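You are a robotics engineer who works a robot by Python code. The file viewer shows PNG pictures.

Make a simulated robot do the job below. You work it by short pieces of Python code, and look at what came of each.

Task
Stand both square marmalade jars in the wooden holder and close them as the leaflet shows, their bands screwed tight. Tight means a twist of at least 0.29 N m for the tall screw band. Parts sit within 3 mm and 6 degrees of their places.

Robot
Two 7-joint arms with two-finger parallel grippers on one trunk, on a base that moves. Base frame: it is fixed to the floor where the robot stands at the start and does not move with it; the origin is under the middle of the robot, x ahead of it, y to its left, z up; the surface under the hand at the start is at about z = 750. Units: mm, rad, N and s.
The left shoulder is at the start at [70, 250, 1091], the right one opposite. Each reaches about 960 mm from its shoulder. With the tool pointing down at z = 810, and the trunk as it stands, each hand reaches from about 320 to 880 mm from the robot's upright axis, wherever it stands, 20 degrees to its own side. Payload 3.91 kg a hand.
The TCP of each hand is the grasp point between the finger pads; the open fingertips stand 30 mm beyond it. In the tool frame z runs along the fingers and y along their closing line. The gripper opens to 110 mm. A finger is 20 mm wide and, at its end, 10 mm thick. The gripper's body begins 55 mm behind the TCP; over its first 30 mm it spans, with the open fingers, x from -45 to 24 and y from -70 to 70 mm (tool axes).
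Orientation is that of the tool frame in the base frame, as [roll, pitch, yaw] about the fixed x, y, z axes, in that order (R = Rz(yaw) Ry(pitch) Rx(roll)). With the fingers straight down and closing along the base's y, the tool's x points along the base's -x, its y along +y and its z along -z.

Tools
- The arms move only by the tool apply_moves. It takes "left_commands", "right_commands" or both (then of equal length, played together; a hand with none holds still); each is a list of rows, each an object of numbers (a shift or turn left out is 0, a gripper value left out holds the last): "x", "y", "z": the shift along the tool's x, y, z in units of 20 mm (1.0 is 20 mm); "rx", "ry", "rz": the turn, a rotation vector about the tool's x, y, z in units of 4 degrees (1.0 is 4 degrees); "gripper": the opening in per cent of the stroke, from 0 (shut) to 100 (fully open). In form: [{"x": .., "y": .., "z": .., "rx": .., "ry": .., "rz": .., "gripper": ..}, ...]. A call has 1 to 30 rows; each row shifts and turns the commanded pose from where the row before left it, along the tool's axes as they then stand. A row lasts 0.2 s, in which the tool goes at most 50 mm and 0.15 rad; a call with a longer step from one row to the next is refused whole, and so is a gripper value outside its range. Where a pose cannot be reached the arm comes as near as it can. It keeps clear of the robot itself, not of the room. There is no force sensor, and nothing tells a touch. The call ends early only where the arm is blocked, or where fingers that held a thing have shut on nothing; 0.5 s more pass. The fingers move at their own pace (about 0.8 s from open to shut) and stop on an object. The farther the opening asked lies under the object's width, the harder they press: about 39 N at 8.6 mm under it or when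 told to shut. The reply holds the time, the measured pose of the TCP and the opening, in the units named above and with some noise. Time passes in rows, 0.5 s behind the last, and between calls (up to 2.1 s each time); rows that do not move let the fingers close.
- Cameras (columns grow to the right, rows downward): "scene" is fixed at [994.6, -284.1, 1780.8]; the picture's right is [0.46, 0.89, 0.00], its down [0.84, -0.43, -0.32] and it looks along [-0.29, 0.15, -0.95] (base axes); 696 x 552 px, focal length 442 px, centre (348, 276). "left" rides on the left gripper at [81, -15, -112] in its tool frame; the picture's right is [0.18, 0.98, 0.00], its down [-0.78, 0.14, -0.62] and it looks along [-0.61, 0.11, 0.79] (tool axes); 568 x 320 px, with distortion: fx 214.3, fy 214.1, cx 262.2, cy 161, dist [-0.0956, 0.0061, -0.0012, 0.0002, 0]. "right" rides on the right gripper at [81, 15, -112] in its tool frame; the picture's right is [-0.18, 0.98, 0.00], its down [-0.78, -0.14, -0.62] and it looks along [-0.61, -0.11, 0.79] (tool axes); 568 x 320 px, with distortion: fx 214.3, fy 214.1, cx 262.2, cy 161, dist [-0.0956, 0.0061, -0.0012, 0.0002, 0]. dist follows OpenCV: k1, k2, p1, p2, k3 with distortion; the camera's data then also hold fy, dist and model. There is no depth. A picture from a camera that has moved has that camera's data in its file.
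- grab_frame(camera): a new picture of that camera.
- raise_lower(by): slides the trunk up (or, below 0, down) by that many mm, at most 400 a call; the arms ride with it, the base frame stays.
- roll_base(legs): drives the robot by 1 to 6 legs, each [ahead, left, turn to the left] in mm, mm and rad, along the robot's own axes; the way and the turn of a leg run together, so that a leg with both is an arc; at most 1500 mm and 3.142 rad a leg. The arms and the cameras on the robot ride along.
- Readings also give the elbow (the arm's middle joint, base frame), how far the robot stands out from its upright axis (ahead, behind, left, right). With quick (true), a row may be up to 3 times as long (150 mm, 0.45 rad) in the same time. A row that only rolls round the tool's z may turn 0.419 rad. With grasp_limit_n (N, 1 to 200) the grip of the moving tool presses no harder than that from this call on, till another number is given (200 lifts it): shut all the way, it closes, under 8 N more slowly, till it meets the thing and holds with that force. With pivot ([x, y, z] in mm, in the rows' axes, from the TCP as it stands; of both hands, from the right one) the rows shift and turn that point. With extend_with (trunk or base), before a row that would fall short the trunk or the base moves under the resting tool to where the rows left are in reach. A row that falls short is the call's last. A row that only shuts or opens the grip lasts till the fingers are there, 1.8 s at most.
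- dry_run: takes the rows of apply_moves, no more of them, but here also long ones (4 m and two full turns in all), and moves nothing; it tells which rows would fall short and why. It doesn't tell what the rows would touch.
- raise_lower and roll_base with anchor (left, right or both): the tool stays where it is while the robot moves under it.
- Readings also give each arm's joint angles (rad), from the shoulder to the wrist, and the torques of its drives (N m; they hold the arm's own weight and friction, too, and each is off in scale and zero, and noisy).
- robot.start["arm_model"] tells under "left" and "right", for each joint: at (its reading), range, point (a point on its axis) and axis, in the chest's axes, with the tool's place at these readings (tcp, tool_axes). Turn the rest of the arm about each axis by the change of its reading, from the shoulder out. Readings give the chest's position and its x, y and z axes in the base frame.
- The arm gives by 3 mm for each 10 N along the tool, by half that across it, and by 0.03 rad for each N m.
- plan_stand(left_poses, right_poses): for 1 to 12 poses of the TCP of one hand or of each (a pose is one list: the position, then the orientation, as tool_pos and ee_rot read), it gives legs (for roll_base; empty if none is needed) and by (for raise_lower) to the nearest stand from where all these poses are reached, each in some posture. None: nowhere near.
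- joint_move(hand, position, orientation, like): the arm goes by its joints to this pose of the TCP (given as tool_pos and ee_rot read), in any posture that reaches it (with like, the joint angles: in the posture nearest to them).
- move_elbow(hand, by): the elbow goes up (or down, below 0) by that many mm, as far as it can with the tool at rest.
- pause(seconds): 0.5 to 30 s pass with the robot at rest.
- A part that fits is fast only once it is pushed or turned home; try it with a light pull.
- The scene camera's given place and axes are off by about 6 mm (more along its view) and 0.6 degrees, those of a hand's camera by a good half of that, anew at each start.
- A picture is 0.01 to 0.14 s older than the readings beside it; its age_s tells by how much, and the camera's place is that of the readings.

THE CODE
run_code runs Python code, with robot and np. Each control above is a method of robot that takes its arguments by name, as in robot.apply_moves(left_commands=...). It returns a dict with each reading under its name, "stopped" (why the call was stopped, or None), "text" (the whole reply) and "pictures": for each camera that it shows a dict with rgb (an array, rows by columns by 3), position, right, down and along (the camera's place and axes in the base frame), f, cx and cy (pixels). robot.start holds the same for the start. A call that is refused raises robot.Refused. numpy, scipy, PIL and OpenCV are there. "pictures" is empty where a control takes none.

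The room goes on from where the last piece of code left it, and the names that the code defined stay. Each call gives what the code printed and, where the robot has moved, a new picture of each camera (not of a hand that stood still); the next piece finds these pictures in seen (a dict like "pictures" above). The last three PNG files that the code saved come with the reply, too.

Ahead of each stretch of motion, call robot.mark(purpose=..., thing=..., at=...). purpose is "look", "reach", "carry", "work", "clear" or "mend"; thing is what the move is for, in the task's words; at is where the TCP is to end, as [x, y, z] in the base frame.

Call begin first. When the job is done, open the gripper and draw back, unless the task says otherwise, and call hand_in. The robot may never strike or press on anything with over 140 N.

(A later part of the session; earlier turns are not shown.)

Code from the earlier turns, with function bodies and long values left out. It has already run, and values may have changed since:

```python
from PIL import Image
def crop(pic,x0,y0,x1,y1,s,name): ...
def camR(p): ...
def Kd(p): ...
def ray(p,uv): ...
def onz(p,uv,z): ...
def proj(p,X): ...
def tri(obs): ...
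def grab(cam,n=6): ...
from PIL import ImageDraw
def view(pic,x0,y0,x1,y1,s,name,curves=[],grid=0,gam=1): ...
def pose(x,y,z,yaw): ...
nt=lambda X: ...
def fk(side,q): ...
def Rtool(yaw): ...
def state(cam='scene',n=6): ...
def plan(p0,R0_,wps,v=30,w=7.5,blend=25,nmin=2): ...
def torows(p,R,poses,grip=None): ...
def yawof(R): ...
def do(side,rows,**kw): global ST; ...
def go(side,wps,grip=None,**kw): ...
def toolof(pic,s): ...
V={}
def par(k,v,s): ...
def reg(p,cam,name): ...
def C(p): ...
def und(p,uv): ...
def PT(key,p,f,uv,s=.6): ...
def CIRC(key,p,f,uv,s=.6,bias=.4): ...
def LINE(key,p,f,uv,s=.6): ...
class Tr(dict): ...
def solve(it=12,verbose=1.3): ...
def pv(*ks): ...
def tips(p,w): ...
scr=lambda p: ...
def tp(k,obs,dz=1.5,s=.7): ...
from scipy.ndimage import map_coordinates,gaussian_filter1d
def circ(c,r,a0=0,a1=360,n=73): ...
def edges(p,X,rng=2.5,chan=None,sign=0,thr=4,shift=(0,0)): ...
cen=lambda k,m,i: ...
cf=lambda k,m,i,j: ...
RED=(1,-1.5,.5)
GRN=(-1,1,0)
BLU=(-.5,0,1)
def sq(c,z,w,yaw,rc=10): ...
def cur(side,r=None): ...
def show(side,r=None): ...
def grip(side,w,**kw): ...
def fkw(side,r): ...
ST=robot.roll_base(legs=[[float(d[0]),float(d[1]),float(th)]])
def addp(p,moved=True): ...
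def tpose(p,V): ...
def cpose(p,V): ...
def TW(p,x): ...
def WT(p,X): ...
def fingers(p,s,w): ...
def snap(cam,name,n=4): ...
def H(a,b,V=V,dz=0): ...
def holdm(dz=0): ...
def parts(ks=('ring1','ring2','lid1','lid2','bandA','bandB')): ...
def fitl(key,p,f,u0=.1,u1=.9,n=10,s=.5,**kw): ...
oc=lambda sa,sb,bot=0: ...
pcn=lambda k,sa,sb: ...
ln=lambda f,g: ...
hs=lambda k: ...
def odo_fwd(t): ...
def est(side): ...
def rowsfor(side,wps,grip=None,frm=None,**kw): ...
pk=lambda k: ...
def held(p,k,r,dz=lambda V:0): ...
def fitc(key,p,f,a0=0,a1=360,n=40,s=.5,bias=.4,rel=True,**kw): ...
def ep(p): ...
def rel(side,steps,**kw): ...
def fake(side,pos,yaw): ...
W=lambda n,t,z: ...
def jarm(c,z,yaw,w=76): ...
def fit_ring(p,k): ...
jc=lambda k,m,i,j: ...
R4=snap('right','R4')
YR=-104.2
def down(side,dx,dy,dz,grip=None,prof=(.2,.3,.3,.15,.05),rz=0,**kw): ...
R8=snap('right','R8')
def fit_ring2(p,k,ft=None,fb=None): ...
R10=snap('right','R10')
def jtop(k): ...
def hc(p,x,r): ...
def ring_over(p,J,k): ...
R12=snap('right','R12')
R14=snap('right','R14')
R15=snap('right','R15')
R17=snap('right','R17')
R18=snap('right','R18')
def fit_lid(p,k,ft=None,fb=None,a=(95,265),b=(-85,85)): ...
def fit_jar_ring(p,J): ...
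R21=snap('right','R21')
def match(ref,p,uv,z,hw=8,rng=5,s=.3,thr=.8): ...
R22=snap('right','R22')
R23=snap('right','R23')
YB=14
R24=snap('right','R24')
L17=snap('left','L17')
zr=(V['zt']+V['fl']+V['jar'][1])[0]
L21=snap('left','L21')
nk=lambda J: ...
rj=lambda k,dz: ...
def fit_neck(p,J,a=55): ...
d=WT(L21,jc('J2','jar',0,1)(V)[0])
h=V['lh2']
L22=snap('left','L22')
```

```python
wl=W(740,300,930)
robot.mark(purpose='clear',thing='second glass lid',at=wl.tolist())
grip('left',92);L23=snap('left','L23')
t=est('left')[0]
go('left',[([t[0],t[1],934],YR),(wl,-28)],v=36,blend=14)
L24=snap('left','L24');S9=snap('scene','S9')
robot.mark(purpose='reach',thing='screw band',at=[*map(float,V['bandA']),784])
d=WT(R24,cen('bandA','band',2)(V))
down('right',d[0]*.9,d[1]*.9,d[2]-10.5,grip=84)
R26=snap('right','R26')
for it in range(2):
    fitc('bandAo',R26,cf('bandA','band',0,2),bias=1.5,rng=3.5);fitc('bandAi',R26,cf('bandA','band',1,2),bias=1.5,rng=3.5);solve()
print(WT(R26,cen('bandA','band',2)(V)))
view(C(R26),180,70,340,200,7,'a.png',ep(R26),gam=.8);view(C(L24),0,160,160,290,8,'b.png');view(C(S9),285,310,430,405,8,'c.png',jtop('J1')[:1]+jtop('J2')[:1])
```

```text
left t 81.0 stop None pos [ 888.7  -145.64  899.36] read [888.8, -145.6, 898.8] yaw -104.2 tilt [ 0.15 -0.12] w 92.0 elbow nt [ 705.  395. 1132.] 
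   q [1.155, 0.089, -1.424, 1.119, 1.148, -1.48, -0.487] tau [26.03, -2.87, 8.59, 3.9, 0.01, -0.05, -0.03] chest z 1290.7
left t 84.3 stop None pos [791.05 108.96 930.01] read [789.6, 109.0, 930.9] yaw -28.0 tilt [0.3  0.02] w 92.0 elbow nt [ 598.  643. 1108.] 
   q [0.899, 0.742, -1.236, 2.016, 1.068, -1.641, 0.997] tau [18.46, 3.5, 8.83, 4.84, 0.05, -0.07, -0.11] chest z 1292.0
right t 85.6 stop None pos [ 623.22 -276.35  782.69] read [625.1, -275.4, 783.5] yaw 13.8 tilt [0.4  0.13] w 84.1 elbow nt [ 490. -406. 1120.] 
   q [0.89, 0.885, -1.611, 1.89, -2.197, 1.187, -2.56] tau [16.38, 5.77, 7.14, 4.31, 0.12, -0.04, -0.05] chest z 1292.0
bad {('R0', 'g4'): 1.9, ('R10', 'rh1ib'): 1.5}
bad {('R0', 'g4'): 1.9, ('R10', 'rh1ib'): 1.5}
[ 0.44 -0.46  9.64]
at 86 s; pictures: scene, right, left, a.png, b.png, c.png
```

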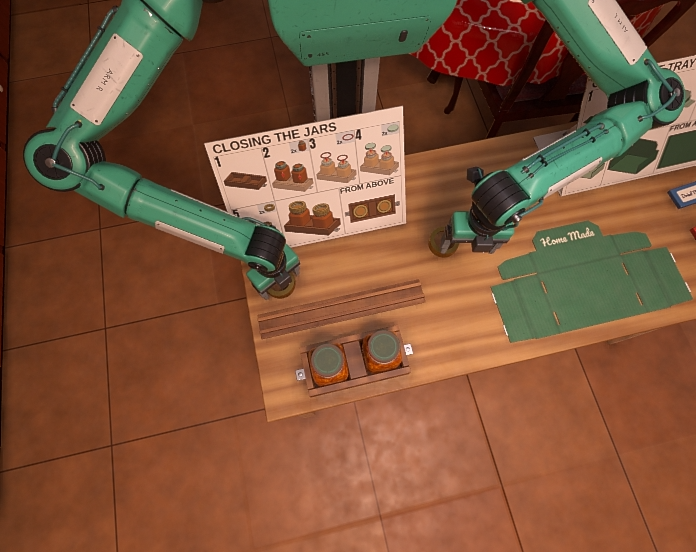

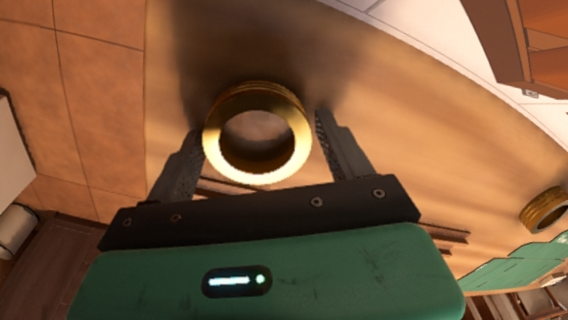

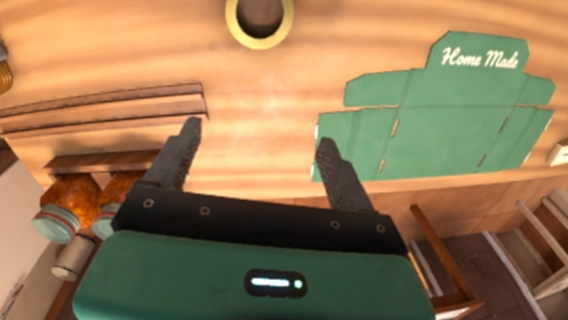

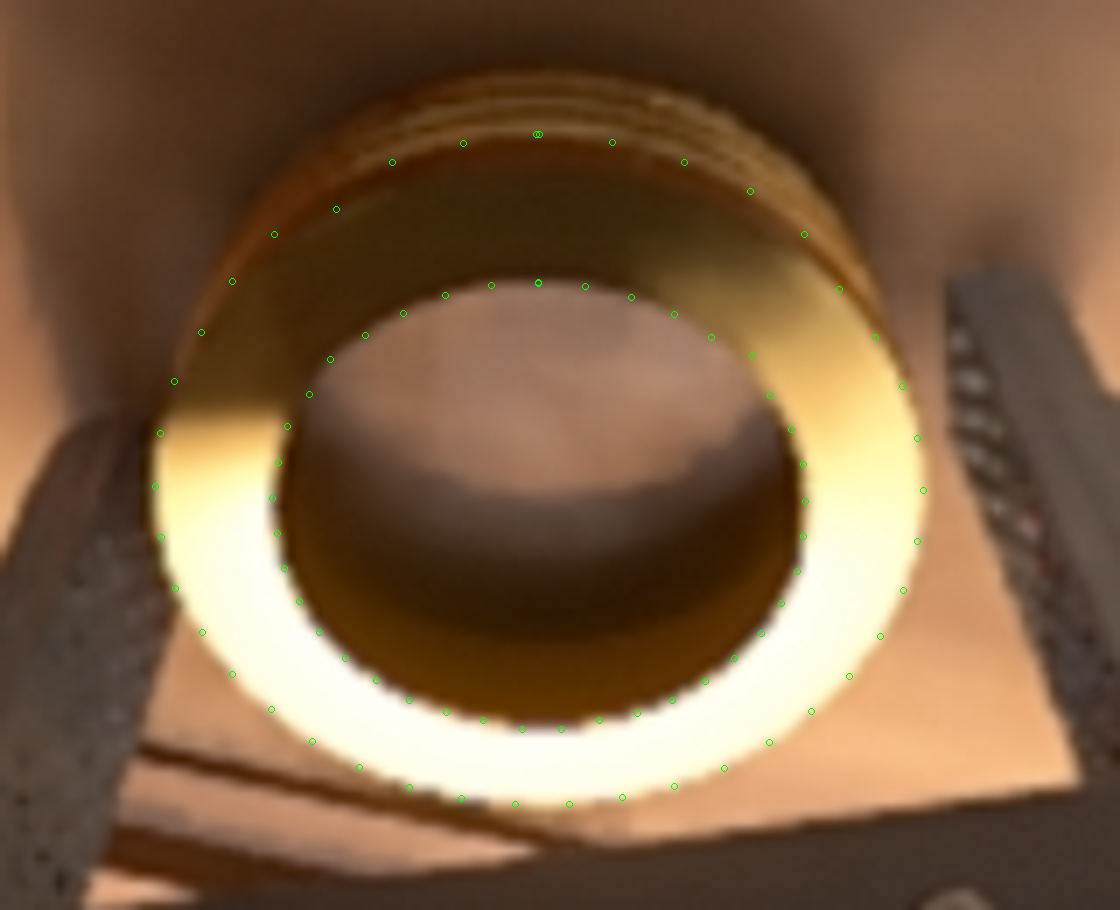

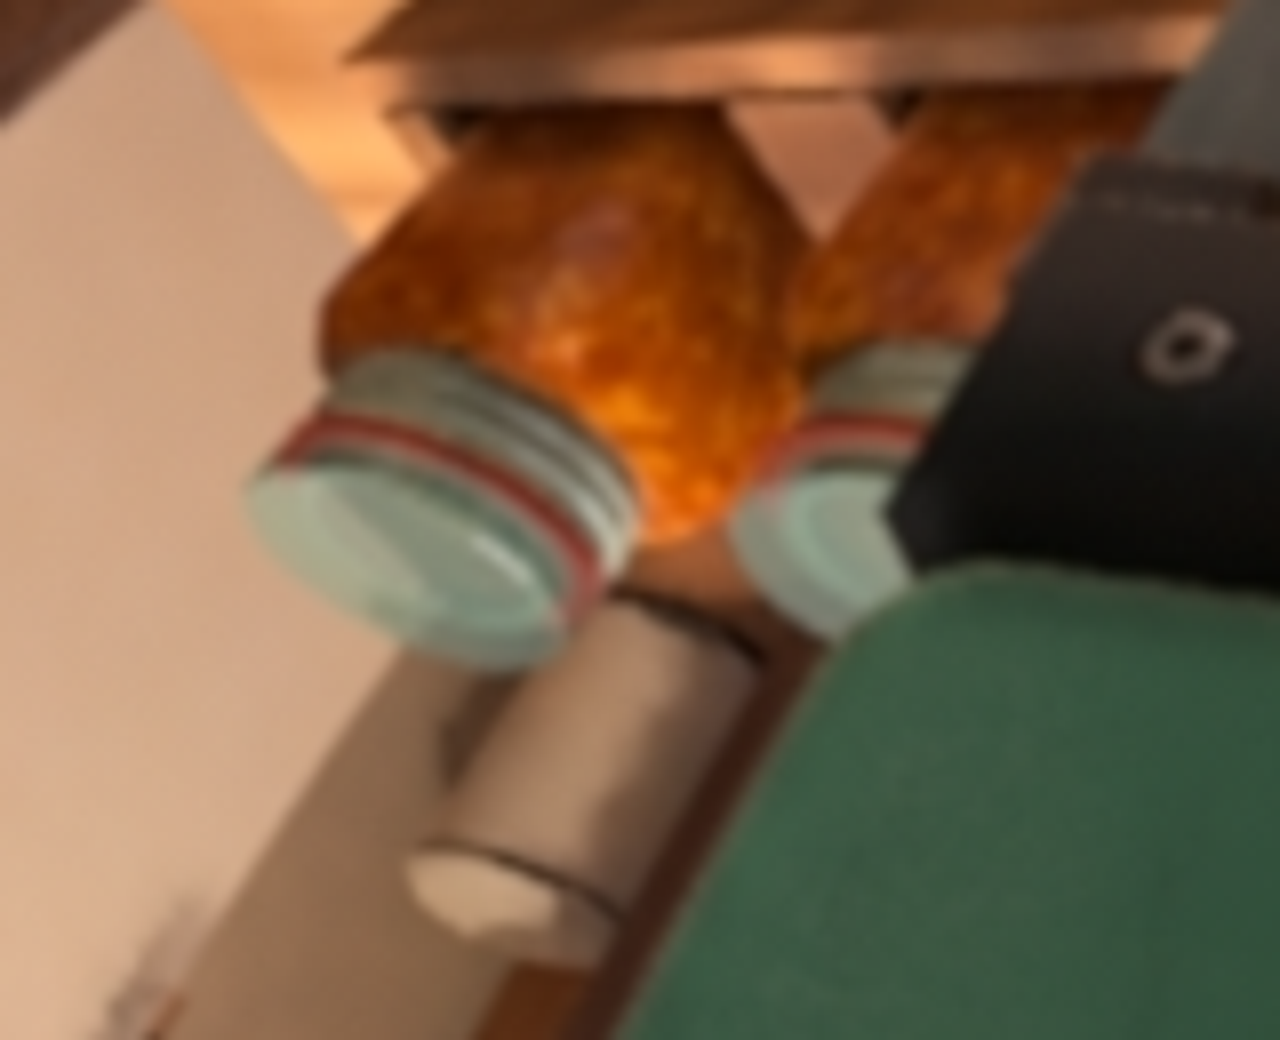

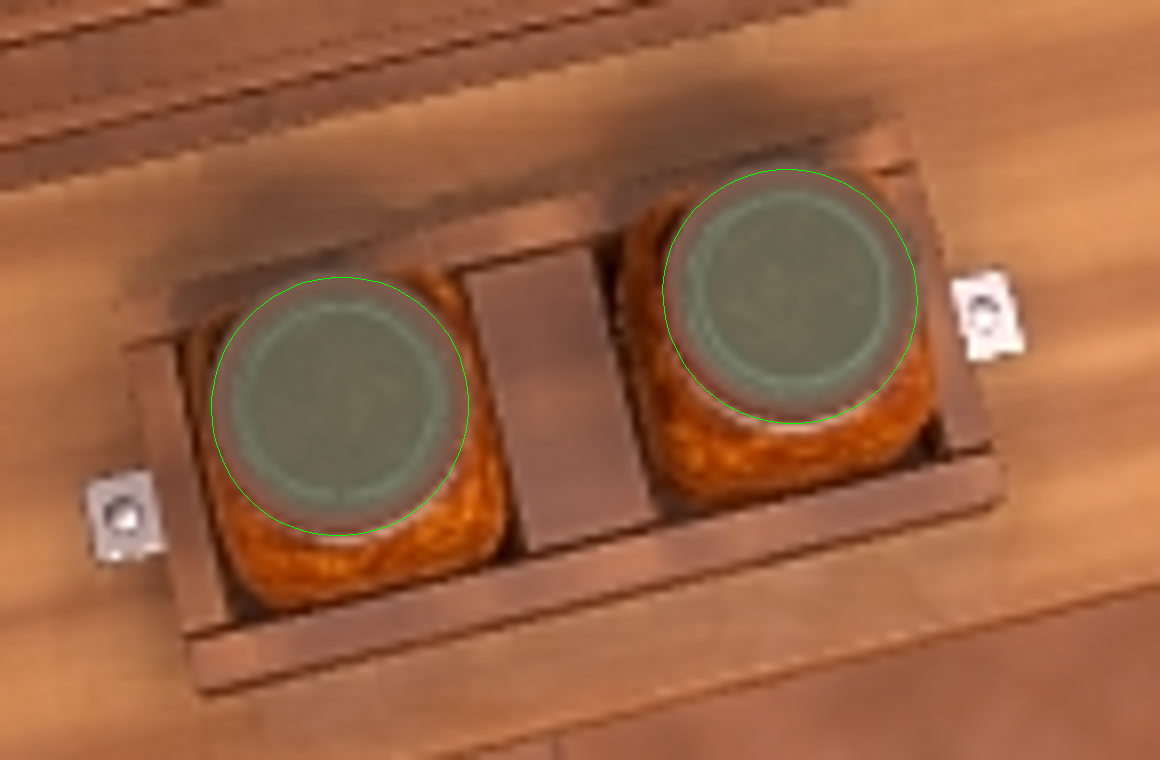

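```python
fitc('bandAo',R26,cf('bandA','band',0,2),60,300,bias=1.5,rng=3.5);solve();h=WT(R26,cen('bandA','band',2)(V));print(h)
grip('right',0,grasp_limit_n=14);assert 69<ST['right_gripper_width']<77
R27=snap('right','R27')
c=V['J1'];robot.mark(purpose='carry',thing='screw band',at=[*map(float,c),898])
rows=rowsfor('right',[([*V['bandA'],830],YB),(W(790,-78,935),YB),([*c,935],YB),([*c,921],YB)],v=32,blend=14)
print(robot.dry_run(right_commands=rows)['text'])
do('right',rows)
R28=snap('right','R28');L25=snap('left','L25')
def unwrap(p,c,r,z0,z1,a0,a1,s=12):
    a=np.radians(np.linspace(a0,a1,int(np.radians(a1-a0)*r*s)));zz=np.linspace(z1,z0,int((z1-z0)*s))
    A,Z=np.meshgrid(a,zz);q=proj(C(p),np.c_[c[0]+r*np.cos(A.ravel()),c[1]+r*np.sin(A.ravel()),Z.ravel()])
    im=np.stack([map_coordinates(p['rgb'][...,k],[q[:,1],q[:,0]],order=3) for k in range(3)],1).reshape(*A.shape,3)
    im=Image.fromarray(np.clip(im,0,255).astype('uint8'));d=ImageDraw.Draw(im)
    for z_ in range(int(z0),int(z1),2): d.line([(0,(z1-z_)*s),(8,(z1-z_)*s)],fill=(0,255,255));d.text((10,(z1-z_)*s-5),str(z_),fill=(0,255,255))
    return im
b=np.degrees(np.arctan2(*(R18['position'][:2]-V['J2'])[::-1]));i1=unwrap(R18,V['J2'],32.5,842,878,b-65,b+65)
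b=np.degrees(np.arctan2(*(R14['position'][:2]-V['J1'])[::-1]));i2=unwrap(R14,V['J1'],32.5,842,878,b-65,b+65)
Image.fromarray(np.vstack([np.array(i1),np.array(i2)])).save('c.png')
print(WT(R28,jc('J1','jar',0,1)(V)[0]))
view(C(R28),160,10,470,200,4.4,'a.png',holdm()+[circ(*nk('J1')(V)),circ(*nk('J2')(V)),circ([*V['J2'],zr+13.3],32.3),hc(R28,h,25.6)],gam=.8,grid=10);view(C(L25),0,160,160,290,8,'b.png')
```

```text
bad {('R0', 'g4'): 1.9, ('L5', 'p6'): 1.4, ('R10', 'rh1ib'): 1.5}
[ 0.21 -0.57  9.5 ]
right t 86.8 stop None pos [ 623.17 -277.23  784.46] read [624.8, -275.3, 784.0] yaw 14.0 tilt [0.23 0.39] w 72.7 elbow nt [ 493. -405. 1125.] 
   q [0.892, 0.887, -1.611, 1.89, -2.19, 1.187, -2.564] tau [16.2, 6.22, 7.08, 4.62, 0.09, -0.03, -0.05] chest z 1292.0
every row is in reach
right t 89.9 stop None pos [ 860.12 -261.05  919.15] read [860.5, -260.8, 920.7] yaw 14.4 tilt [ 0.12 -0.24] w 72.6 elbow nt [ 627. -294. 1166.] 
   q [1.208, 0.504, -1.463, 1.381, -1.876, 1.442, -2.826] tau [25.63, 0.72, 8.77, 2.75, -0.02, -0.09, -0.02] chest z 1290.9
[ 0.88 -0.32 53.37]
at 90 s; pictures: scene, right, c.png, a.png, b.png
```

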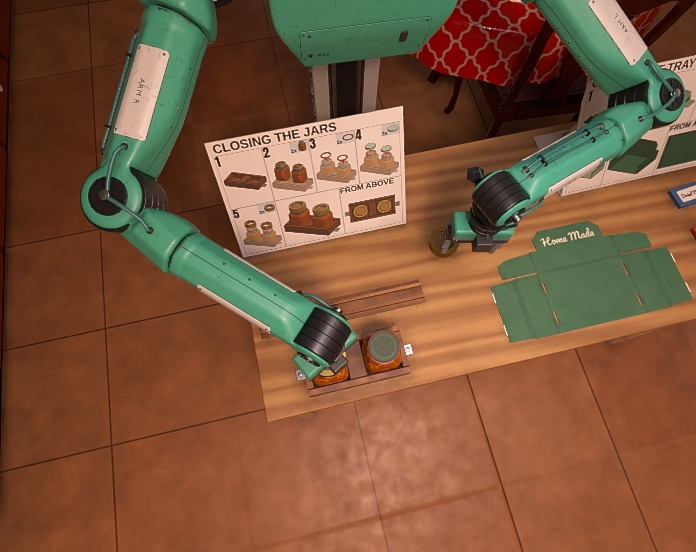

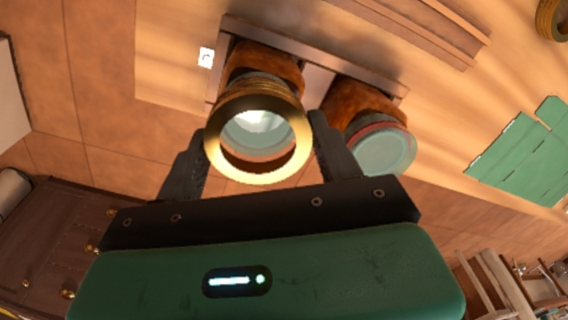

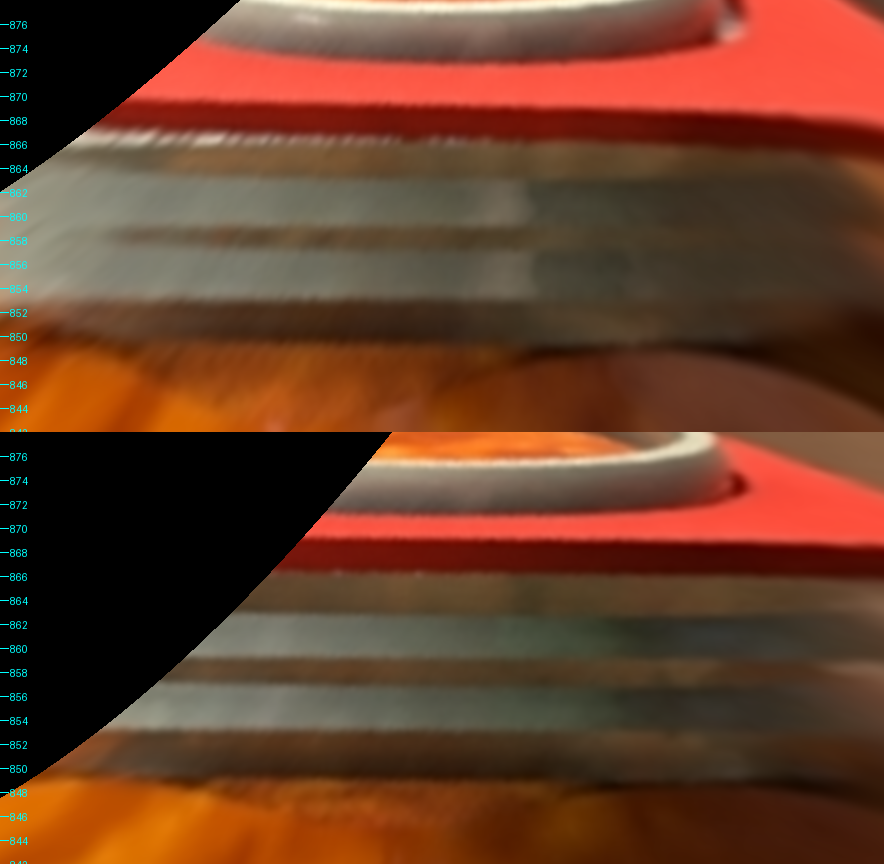

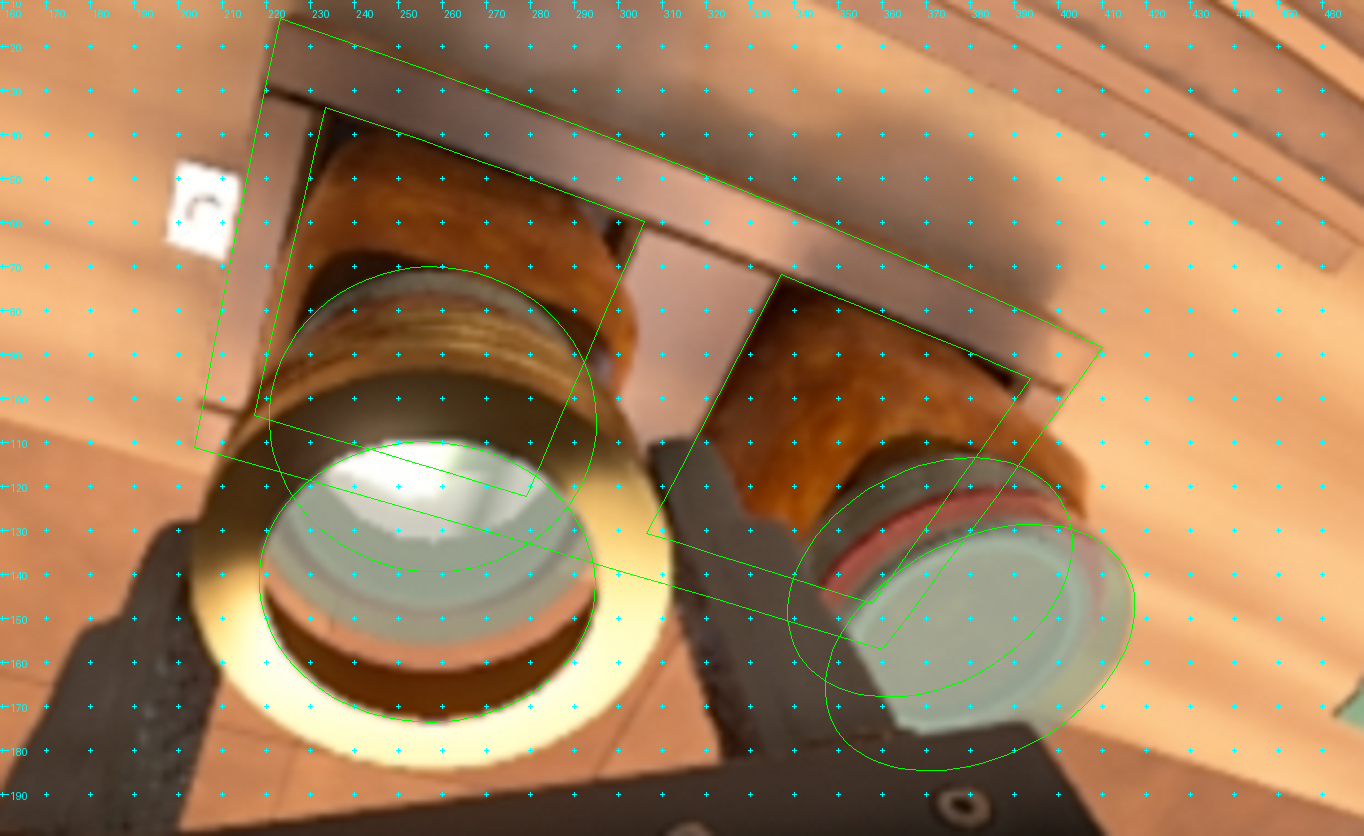

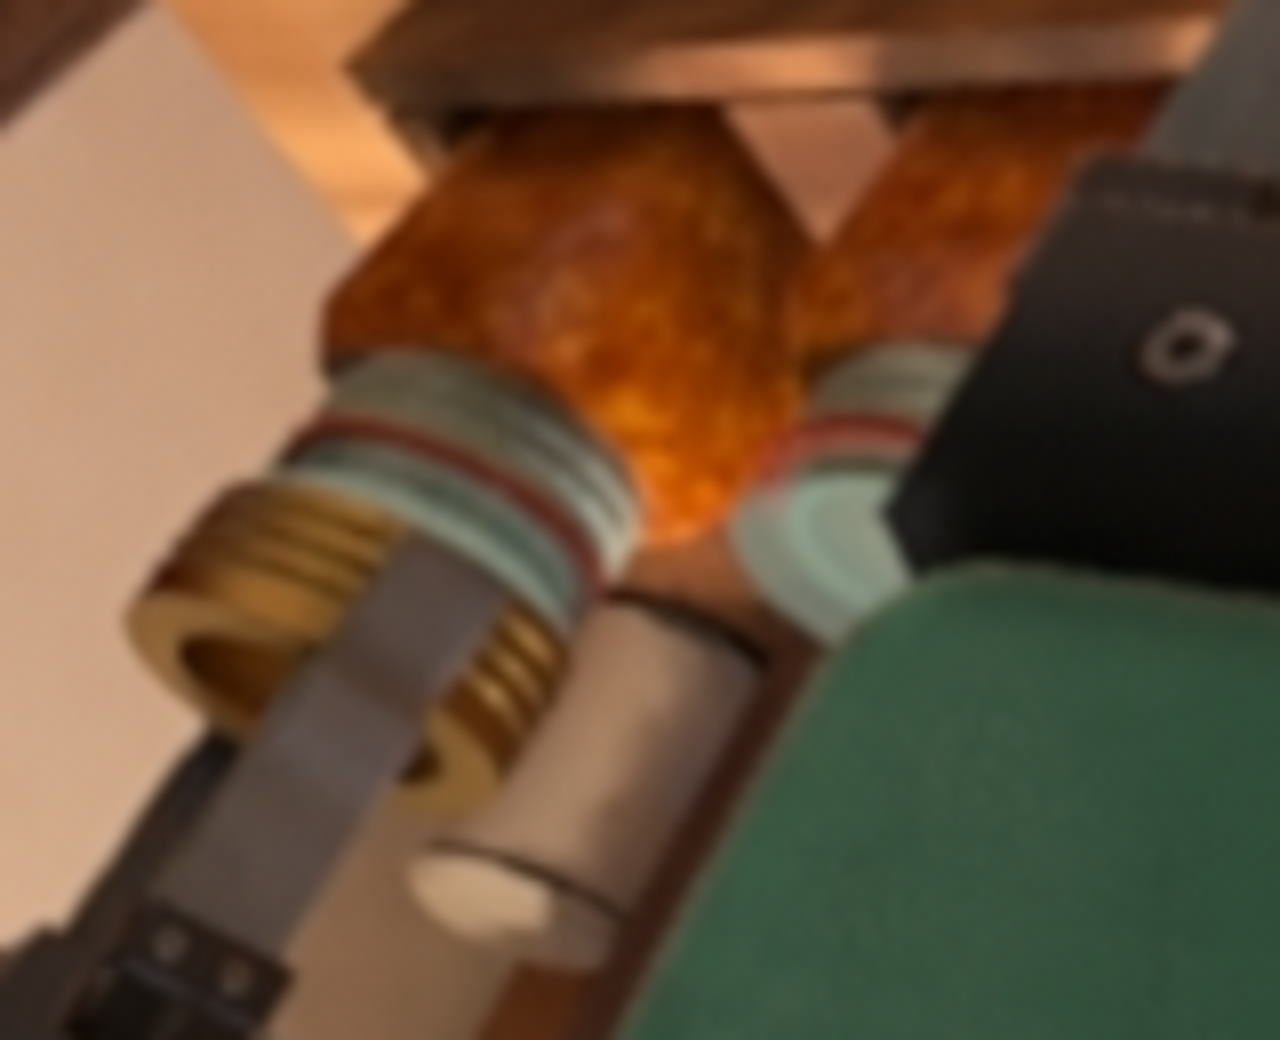

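```python
par('bh1',[h[0],0,h[2]+.7],[.7,.5,.7]);par('LJ1',V['J1'],1.5);par('LJ2',V['J2'],1.5);par('lt',13.3,1)
lj=lambda k:lambda V:(np.r_[V[k],V['zt']+V['fl']+V['jar'][1]+V['lt']],V['lid'][0])
p=R28
for it in range(2):
    fitc('lj',R23,lj('LJ1'),85,275,chan=GRN,sign=-1,rng=3);fitc('lj',L23,lj('LJ2'),85,275,chan=GRN,sign=-1,rng=3)
    fitc('lj1',L17,lj('LJ1'),85,275,chan=GRN,sign=-1,rng=2.5,thr=3,s=.8)
    fitc('bho',p,held(p,'bh1',lambda V:V['band'][0]),110,250,bias=1.5,rng=3);fitc('bhi',p,held(p,'bh1',lambda V:V['band'][1]),[(-70,70),(120,240)],bias=1,rng=3)
    fit_neck(p,'J1',50);fitc('lj',p,lj('LJ1'),130,230,chan=GRN,sign=-1,rng=3,n=60);fitc('lj2',p,lj('LJ2'),170,270,chan=GRN,sign=-1,rng=3,n=60)
    PT('o--',p,oc(-1,-1),(223,13.3));PT('o-+',p,oc(-1,1),(410.5,88.3),.8);PT('p1',p,pcn(-1,-1,1),(306,59.5));PT('p2',p,pcn(1,-1,-1),(337.2,71.7));PT('p3',p,pcn(-1,-1,-1),(232.5,33.7),.8)
    solve()
d=WT(p,jc('J1','jar',0,1)(V)[0]);h=V['bh1'];print('rim',d,'lid',WT(p,lj('LJ1')(V)[0]),'band',h);pv('lt','J1','LJ1','J2','LJ2','e_R28')
view(C(p),190,55,330,195,8,'a.png',ep(p)+[hc(p,h+[0,0,25],34.5)],gam=.8)
X=onz(C(p),(257.3,161.7),TW(p,h+[0,0,25])[2]);print('inner r',np.linalg.norm((X-TW(p,h+[0,0,25]))[:2]))
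print(robot.dry_run(right_commands=[dict(z=23/20)]+[dict(rz=5.5,z=.015)]*15)['text'])
```

```text
bad {('R0', 'g4'): 1.9, ('L5', 'p6'): 1.4, ('R10', 'rh1ib'): 1.5}
bad {('R0', 'g4'): 1.9, ('L5', 'p6'): 1.4, ('R10', 'rh1ib'): 1.5}
rim [ 0.74 -0.55 52.82] lid [ 1.03 -0.53 39.74] band [ 0.14 -0.08 10.03]
lt [13.08] +- [0.51]
J1 [ 860.38 -261.38] +- [0.56 0.51]
LJ1 [ 860.06 -261.38] +- [0.65 0.57]
J2 [ 888.41 -145.49] +- [0.49 0.5 ]
LJ2 [ 888.48 -146.2 ] +- [0.6 0.7]
e_R28 [ 0.02  0.2  -0.43  0.02 -0.03 -0.03] +- [0.38 0.34 0.56 0.07 0.08 0.07]
inner r 34.597224064570575
every row is in reach
at 90 s; pictures: scene, a.png
```

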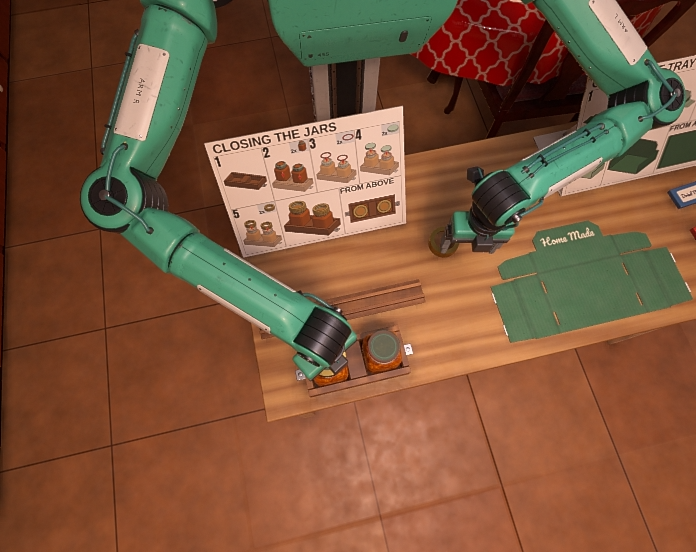

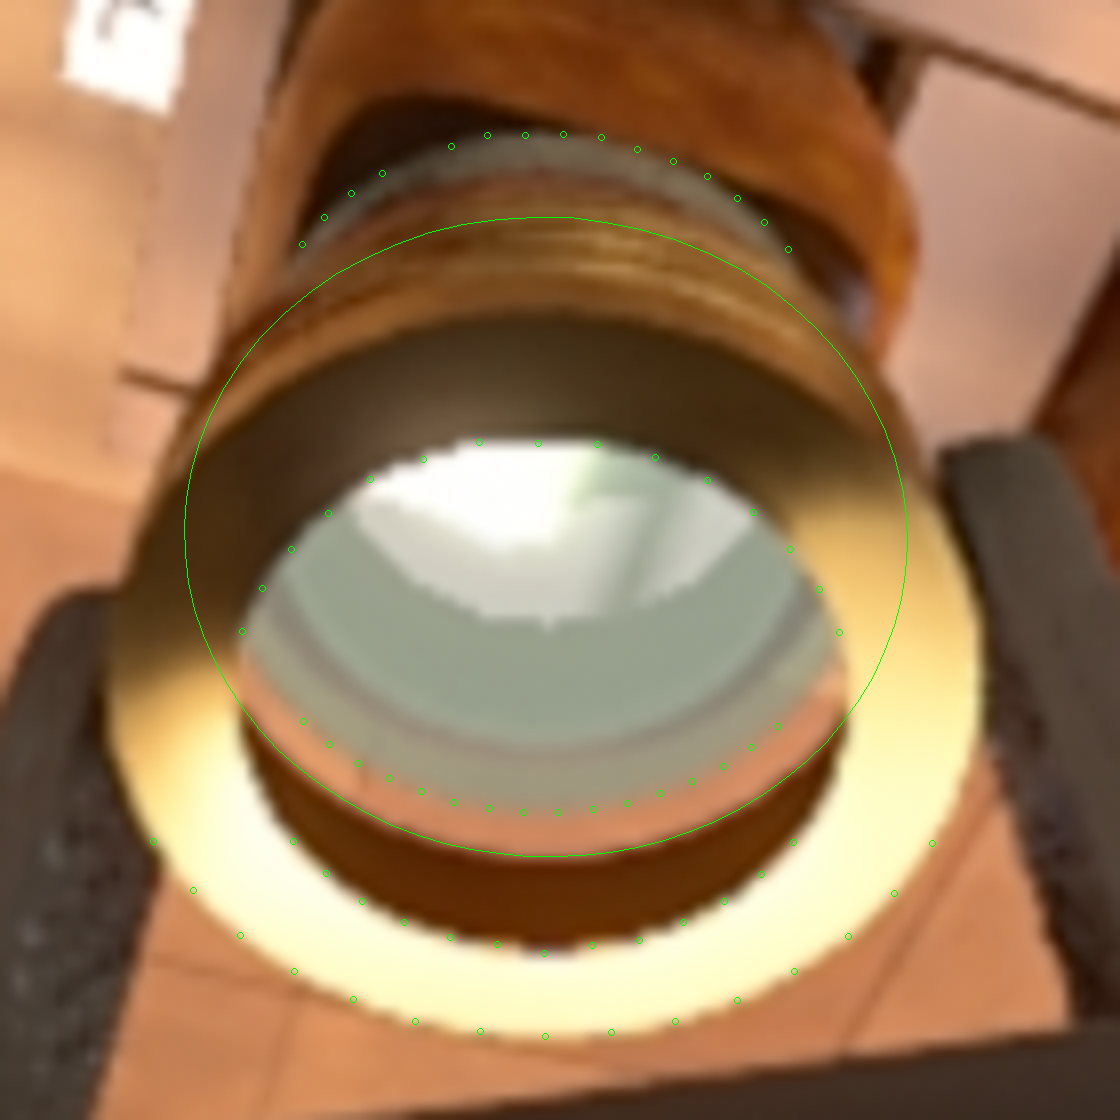

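```python
down('right',.5,-.35,22.5,prof=(.08,.17,.2,.2,.15,.12,.08))
def loc1(name,ref):
    p=snap('right',name)
    for X,hw in[(oc(-1,-1)(V),7),(pcn(-1,-1,1)(V),7),(pcn(1,-1,-1)(V),7),(oc(-1,1)(V),9),(hs(-1)(V),11),(np.r_[V['w2'],750],10),(np.r_[V['w1'],750],10)]:
        uv=proj(C(ref),X);match(ref,p,tuple(uv.round().tolist()),X[2],hw,s=.4)
    fitc('lj2',p,lj('LJ2'),170,270,chan=GRN,sign=-1,rng=3,n=60)
    par('b'+name,V['bh1'],1.5)
    for it in range(2):
        fitc('bho',p,held(p,'b'+name,lambda V:V['band'][0]),110,250,bias=1.5,rng=3);fitc('bhi',p,held(p,'b'+name,lambda V:V['band'][1]),[(-70,70),(120,240)],bias=1,rng=3);solve(verbose=2)
    print('rim',WT(p,jc('J1','jar',0,1)(V)[0]),'band',V['b'+name]);return p
R29=loc1('R29',R28);L26=snap('left','L26')
view(C(R29),160,10,470,200,4.4,'a.png',gam=.8);view(C(L26),0,160,160,290,8,'b.png')
```

```text
right t 91.4 stop None pos [ 858.58 -261.48  901.09] read [859.8, -261.4, 900.9] yaw 14.4 tilt [0.2  0.03] w 72.7 elbow nt [ 627. -287. 1156.] 
   q [1.185, 0.497, -1.471, 1.354, -1.887, 1.408, -2.841] tau [20.44, 1.56, 5.85, 2.69, 0.15, 0.17, 0.01] chest z 1291.0
match (223.0, 13.0) [ 0.3 -1. ] 0.987
match (306.0, 60.0) [ 0.86 -0.62] 0.995
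match (337.0, 72.0) [ 0.7  -0.52] 0.998
match (410.0, 88.0) [ 0.78 -0.22] 0.969
match (206.0, 57.0) [ 0.08 -0.92] 0.988
match (474.0, 161.0) [0.22 0.3 ] 0.992
match (508.0, 126.0) [0.38 0.32] 0.991
bad {}
bad {}
rim [ 0.11  0.1  34.04] band [ 0.15 -0.    9.7 ]
at 91 s; pictures: scene, right, a.png, b.png
```

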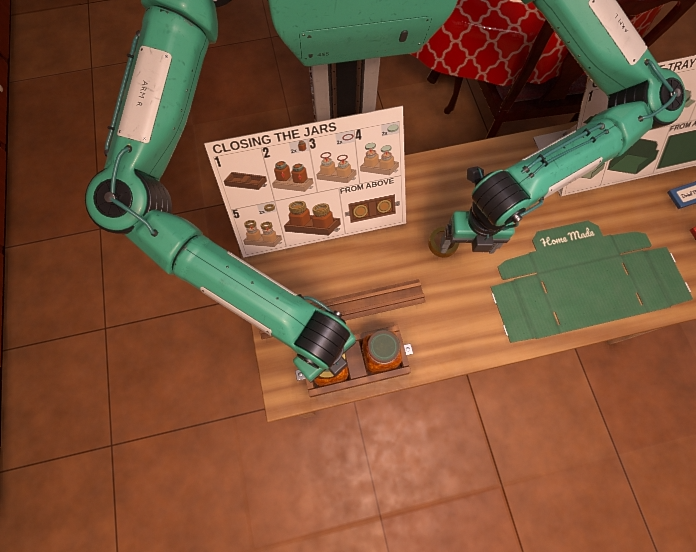

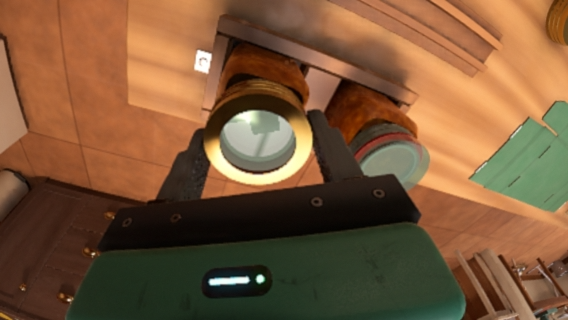

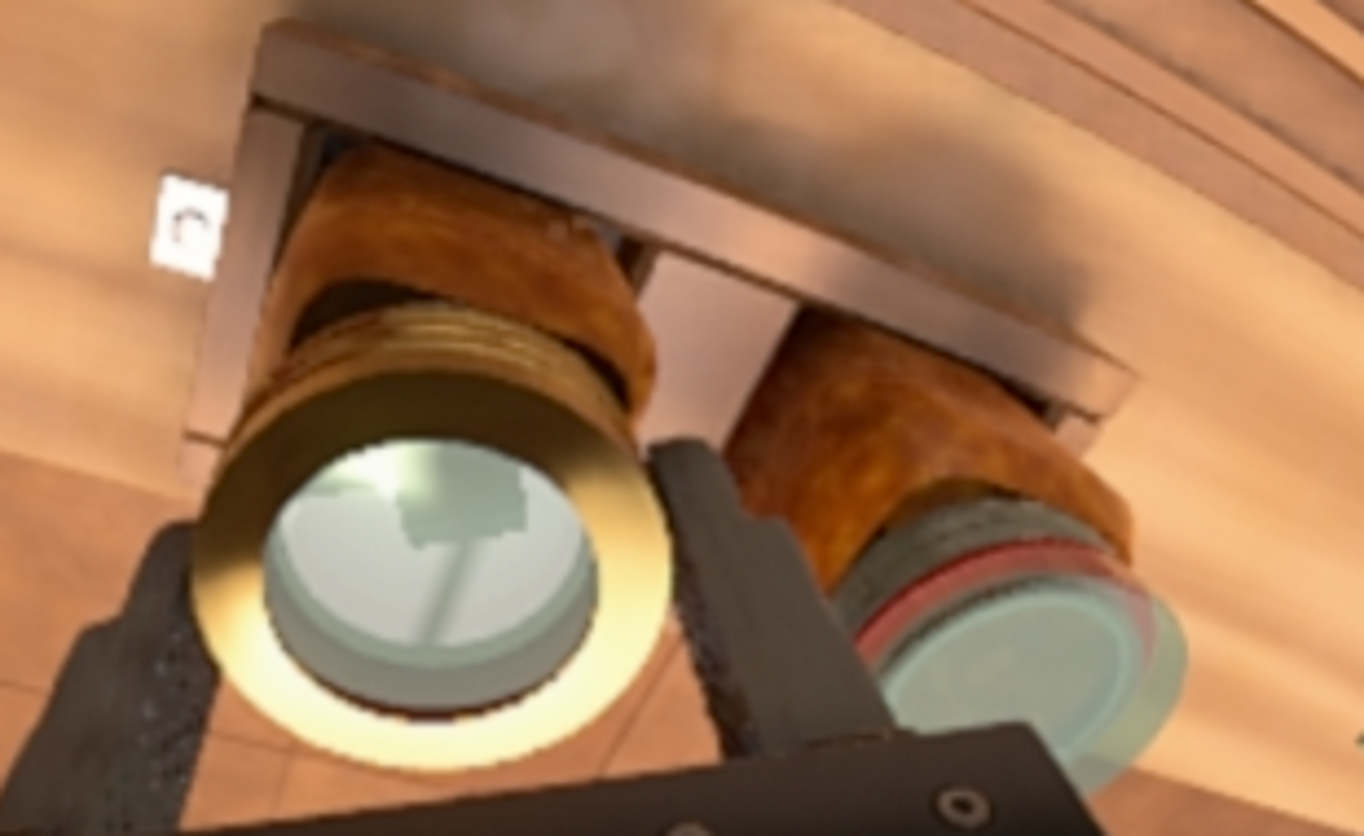

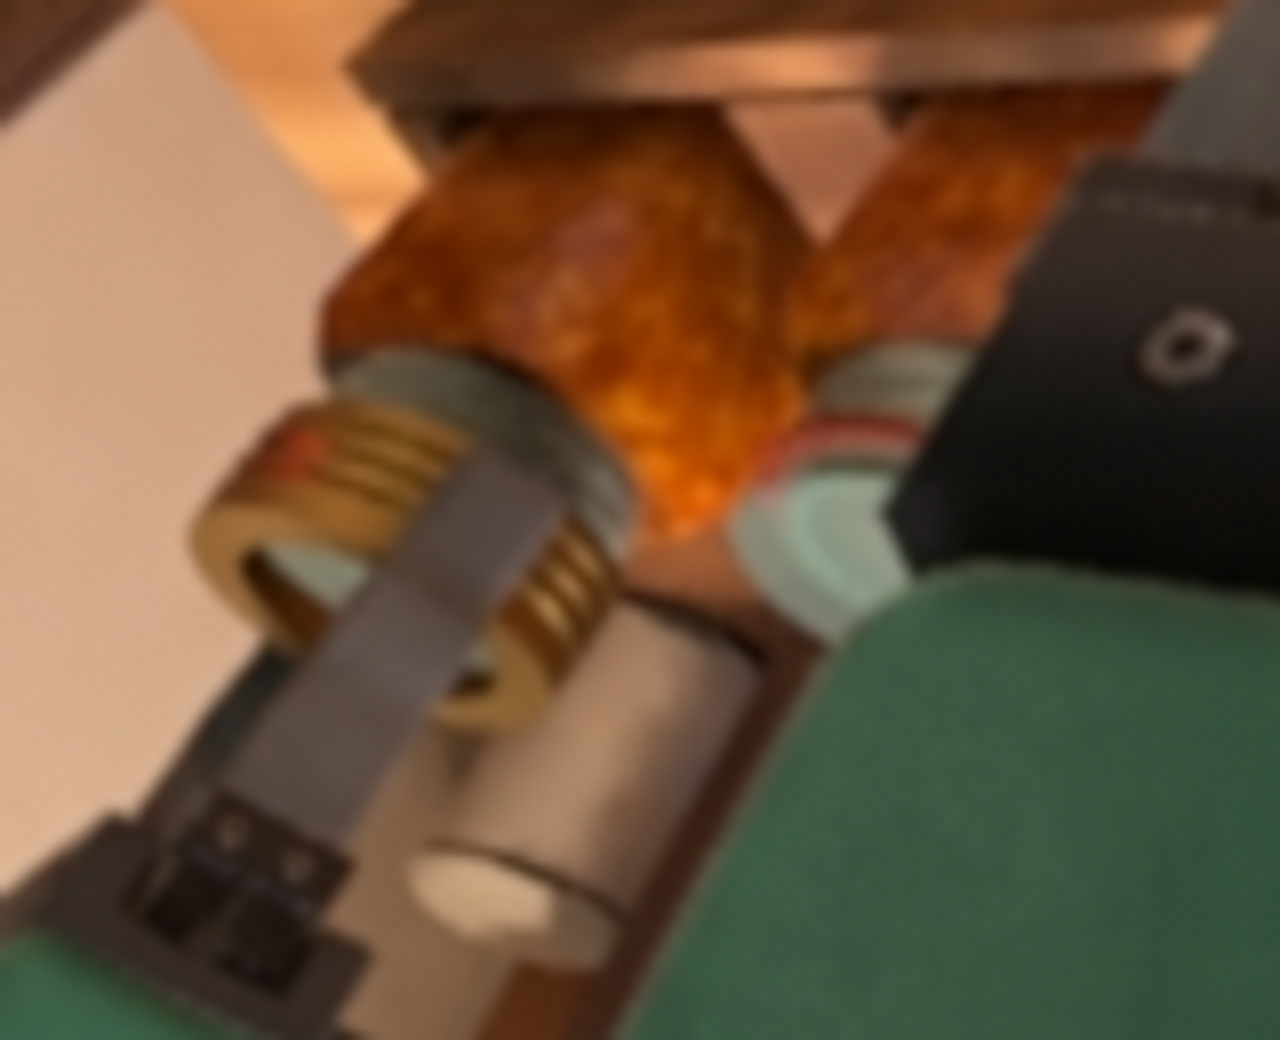

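```python
robot.mark(purpose='work',thing='screw band',at=[*map(float,V['J1']),892])
def screw(side,deg,dz,step=22,**kw):
    n=int(np.ceil(abs(deg)/step));return do(side,[dict(rz=float(deg)/n/4,z=float(dz)/n/20)]*n,**kw)
screw('right',132,1.5)
R30=snap('right','R30');L27=snap('left','L27')
view(C(R30),160,10,470,200,4.4,'a.png',[hc(R30,V['bR29'],25.6)]+holdm(),gam=.8);view(C(L27),0,160,160,290,8,'b.png')
```

```text
right t 93.1 stop None pos [ 859.12 -262.62  898.72] read [859.5, -262.0, 899.6] yaw -117.8 tilt [-0.07 -0.14] w 72.7 elbow nt [ 613. -281. 1115.] 
   q [1.047, 0.471, -1.248, 1.349, -2.037, 1.531, -0.588] tau [22.67, 0.76, 7.29, 3.38, 0.02, -0.35, 0.04] chest z 1290.2
at 93 s; pictures: scene, right, a.png, b.png
```

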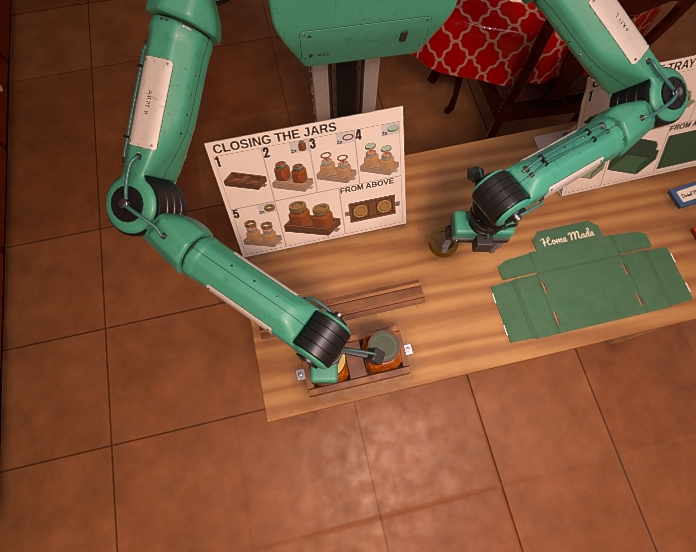

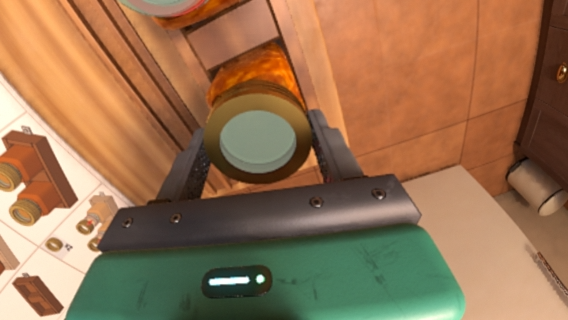

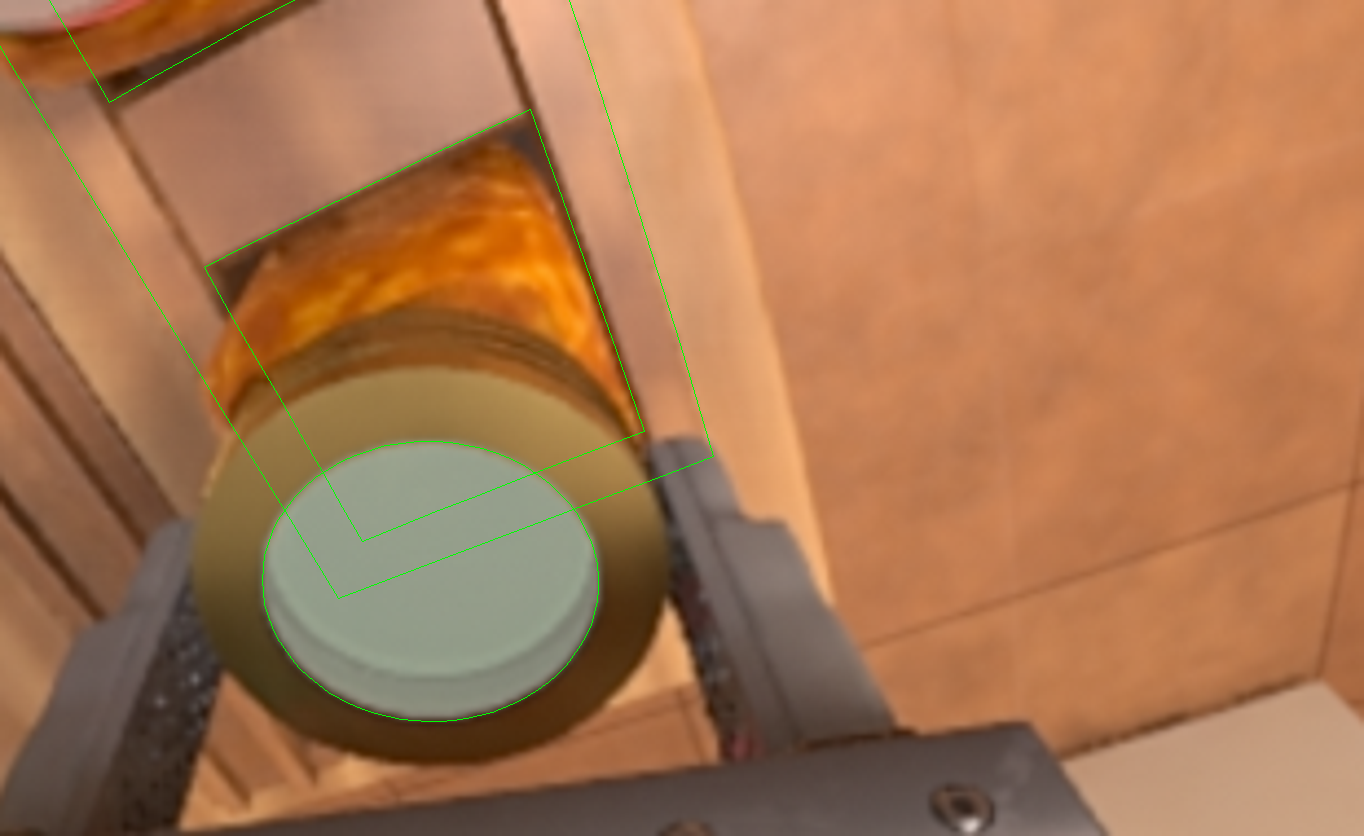

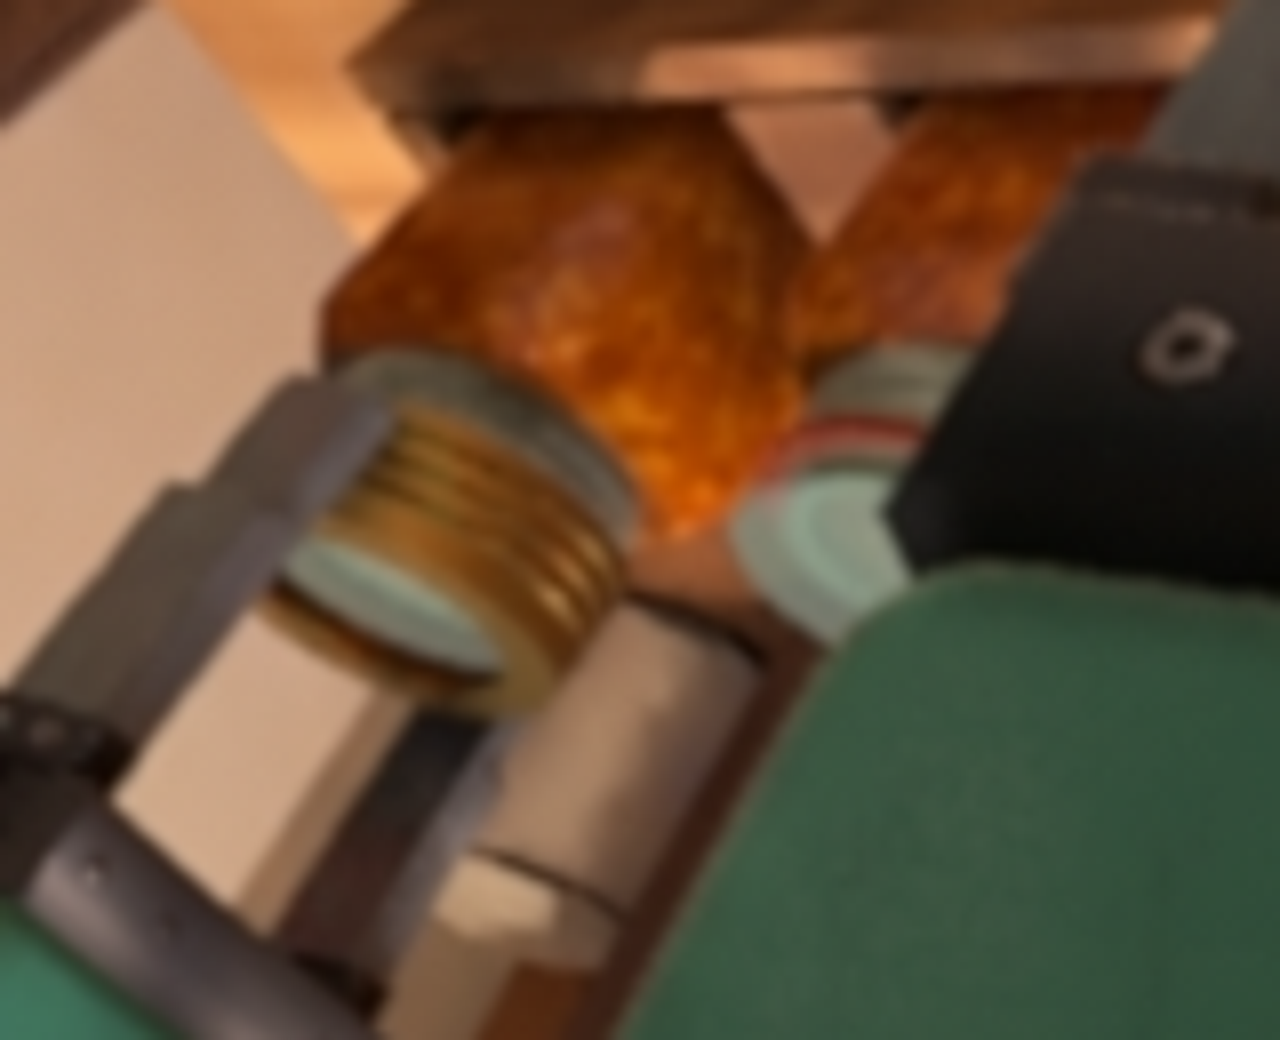

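```python
screw('right',197,2.7)
R31=snap('right','R31');L28=snap('left','L28')
view(C(R31),60,10,470,200,3.3,'a.png',[hc(R31,V['bR29'],25.6)]+holdm(),gam=.8);view(C(L28),0,160,160,290,8,'b.png')
```

```text
right t 95.2 stop None pos [ 858.21 -262.1   896.17] read [859.1, -260.9, 895.9] yaw 45.4 tilt [-0.19 -0.26] w 72.7 elbow nt [ 577. -220. 1026.] 
   q [0.778, 0.307, -0.75, 1.344, -2.438, 1.778, 2.651] tau [21.3, 0.57, 4.9, 5.33, 0.17, 0.16, 0.06] chest z 1290.0
at 95 s; pictures: scene, right, a.png, b.png
```

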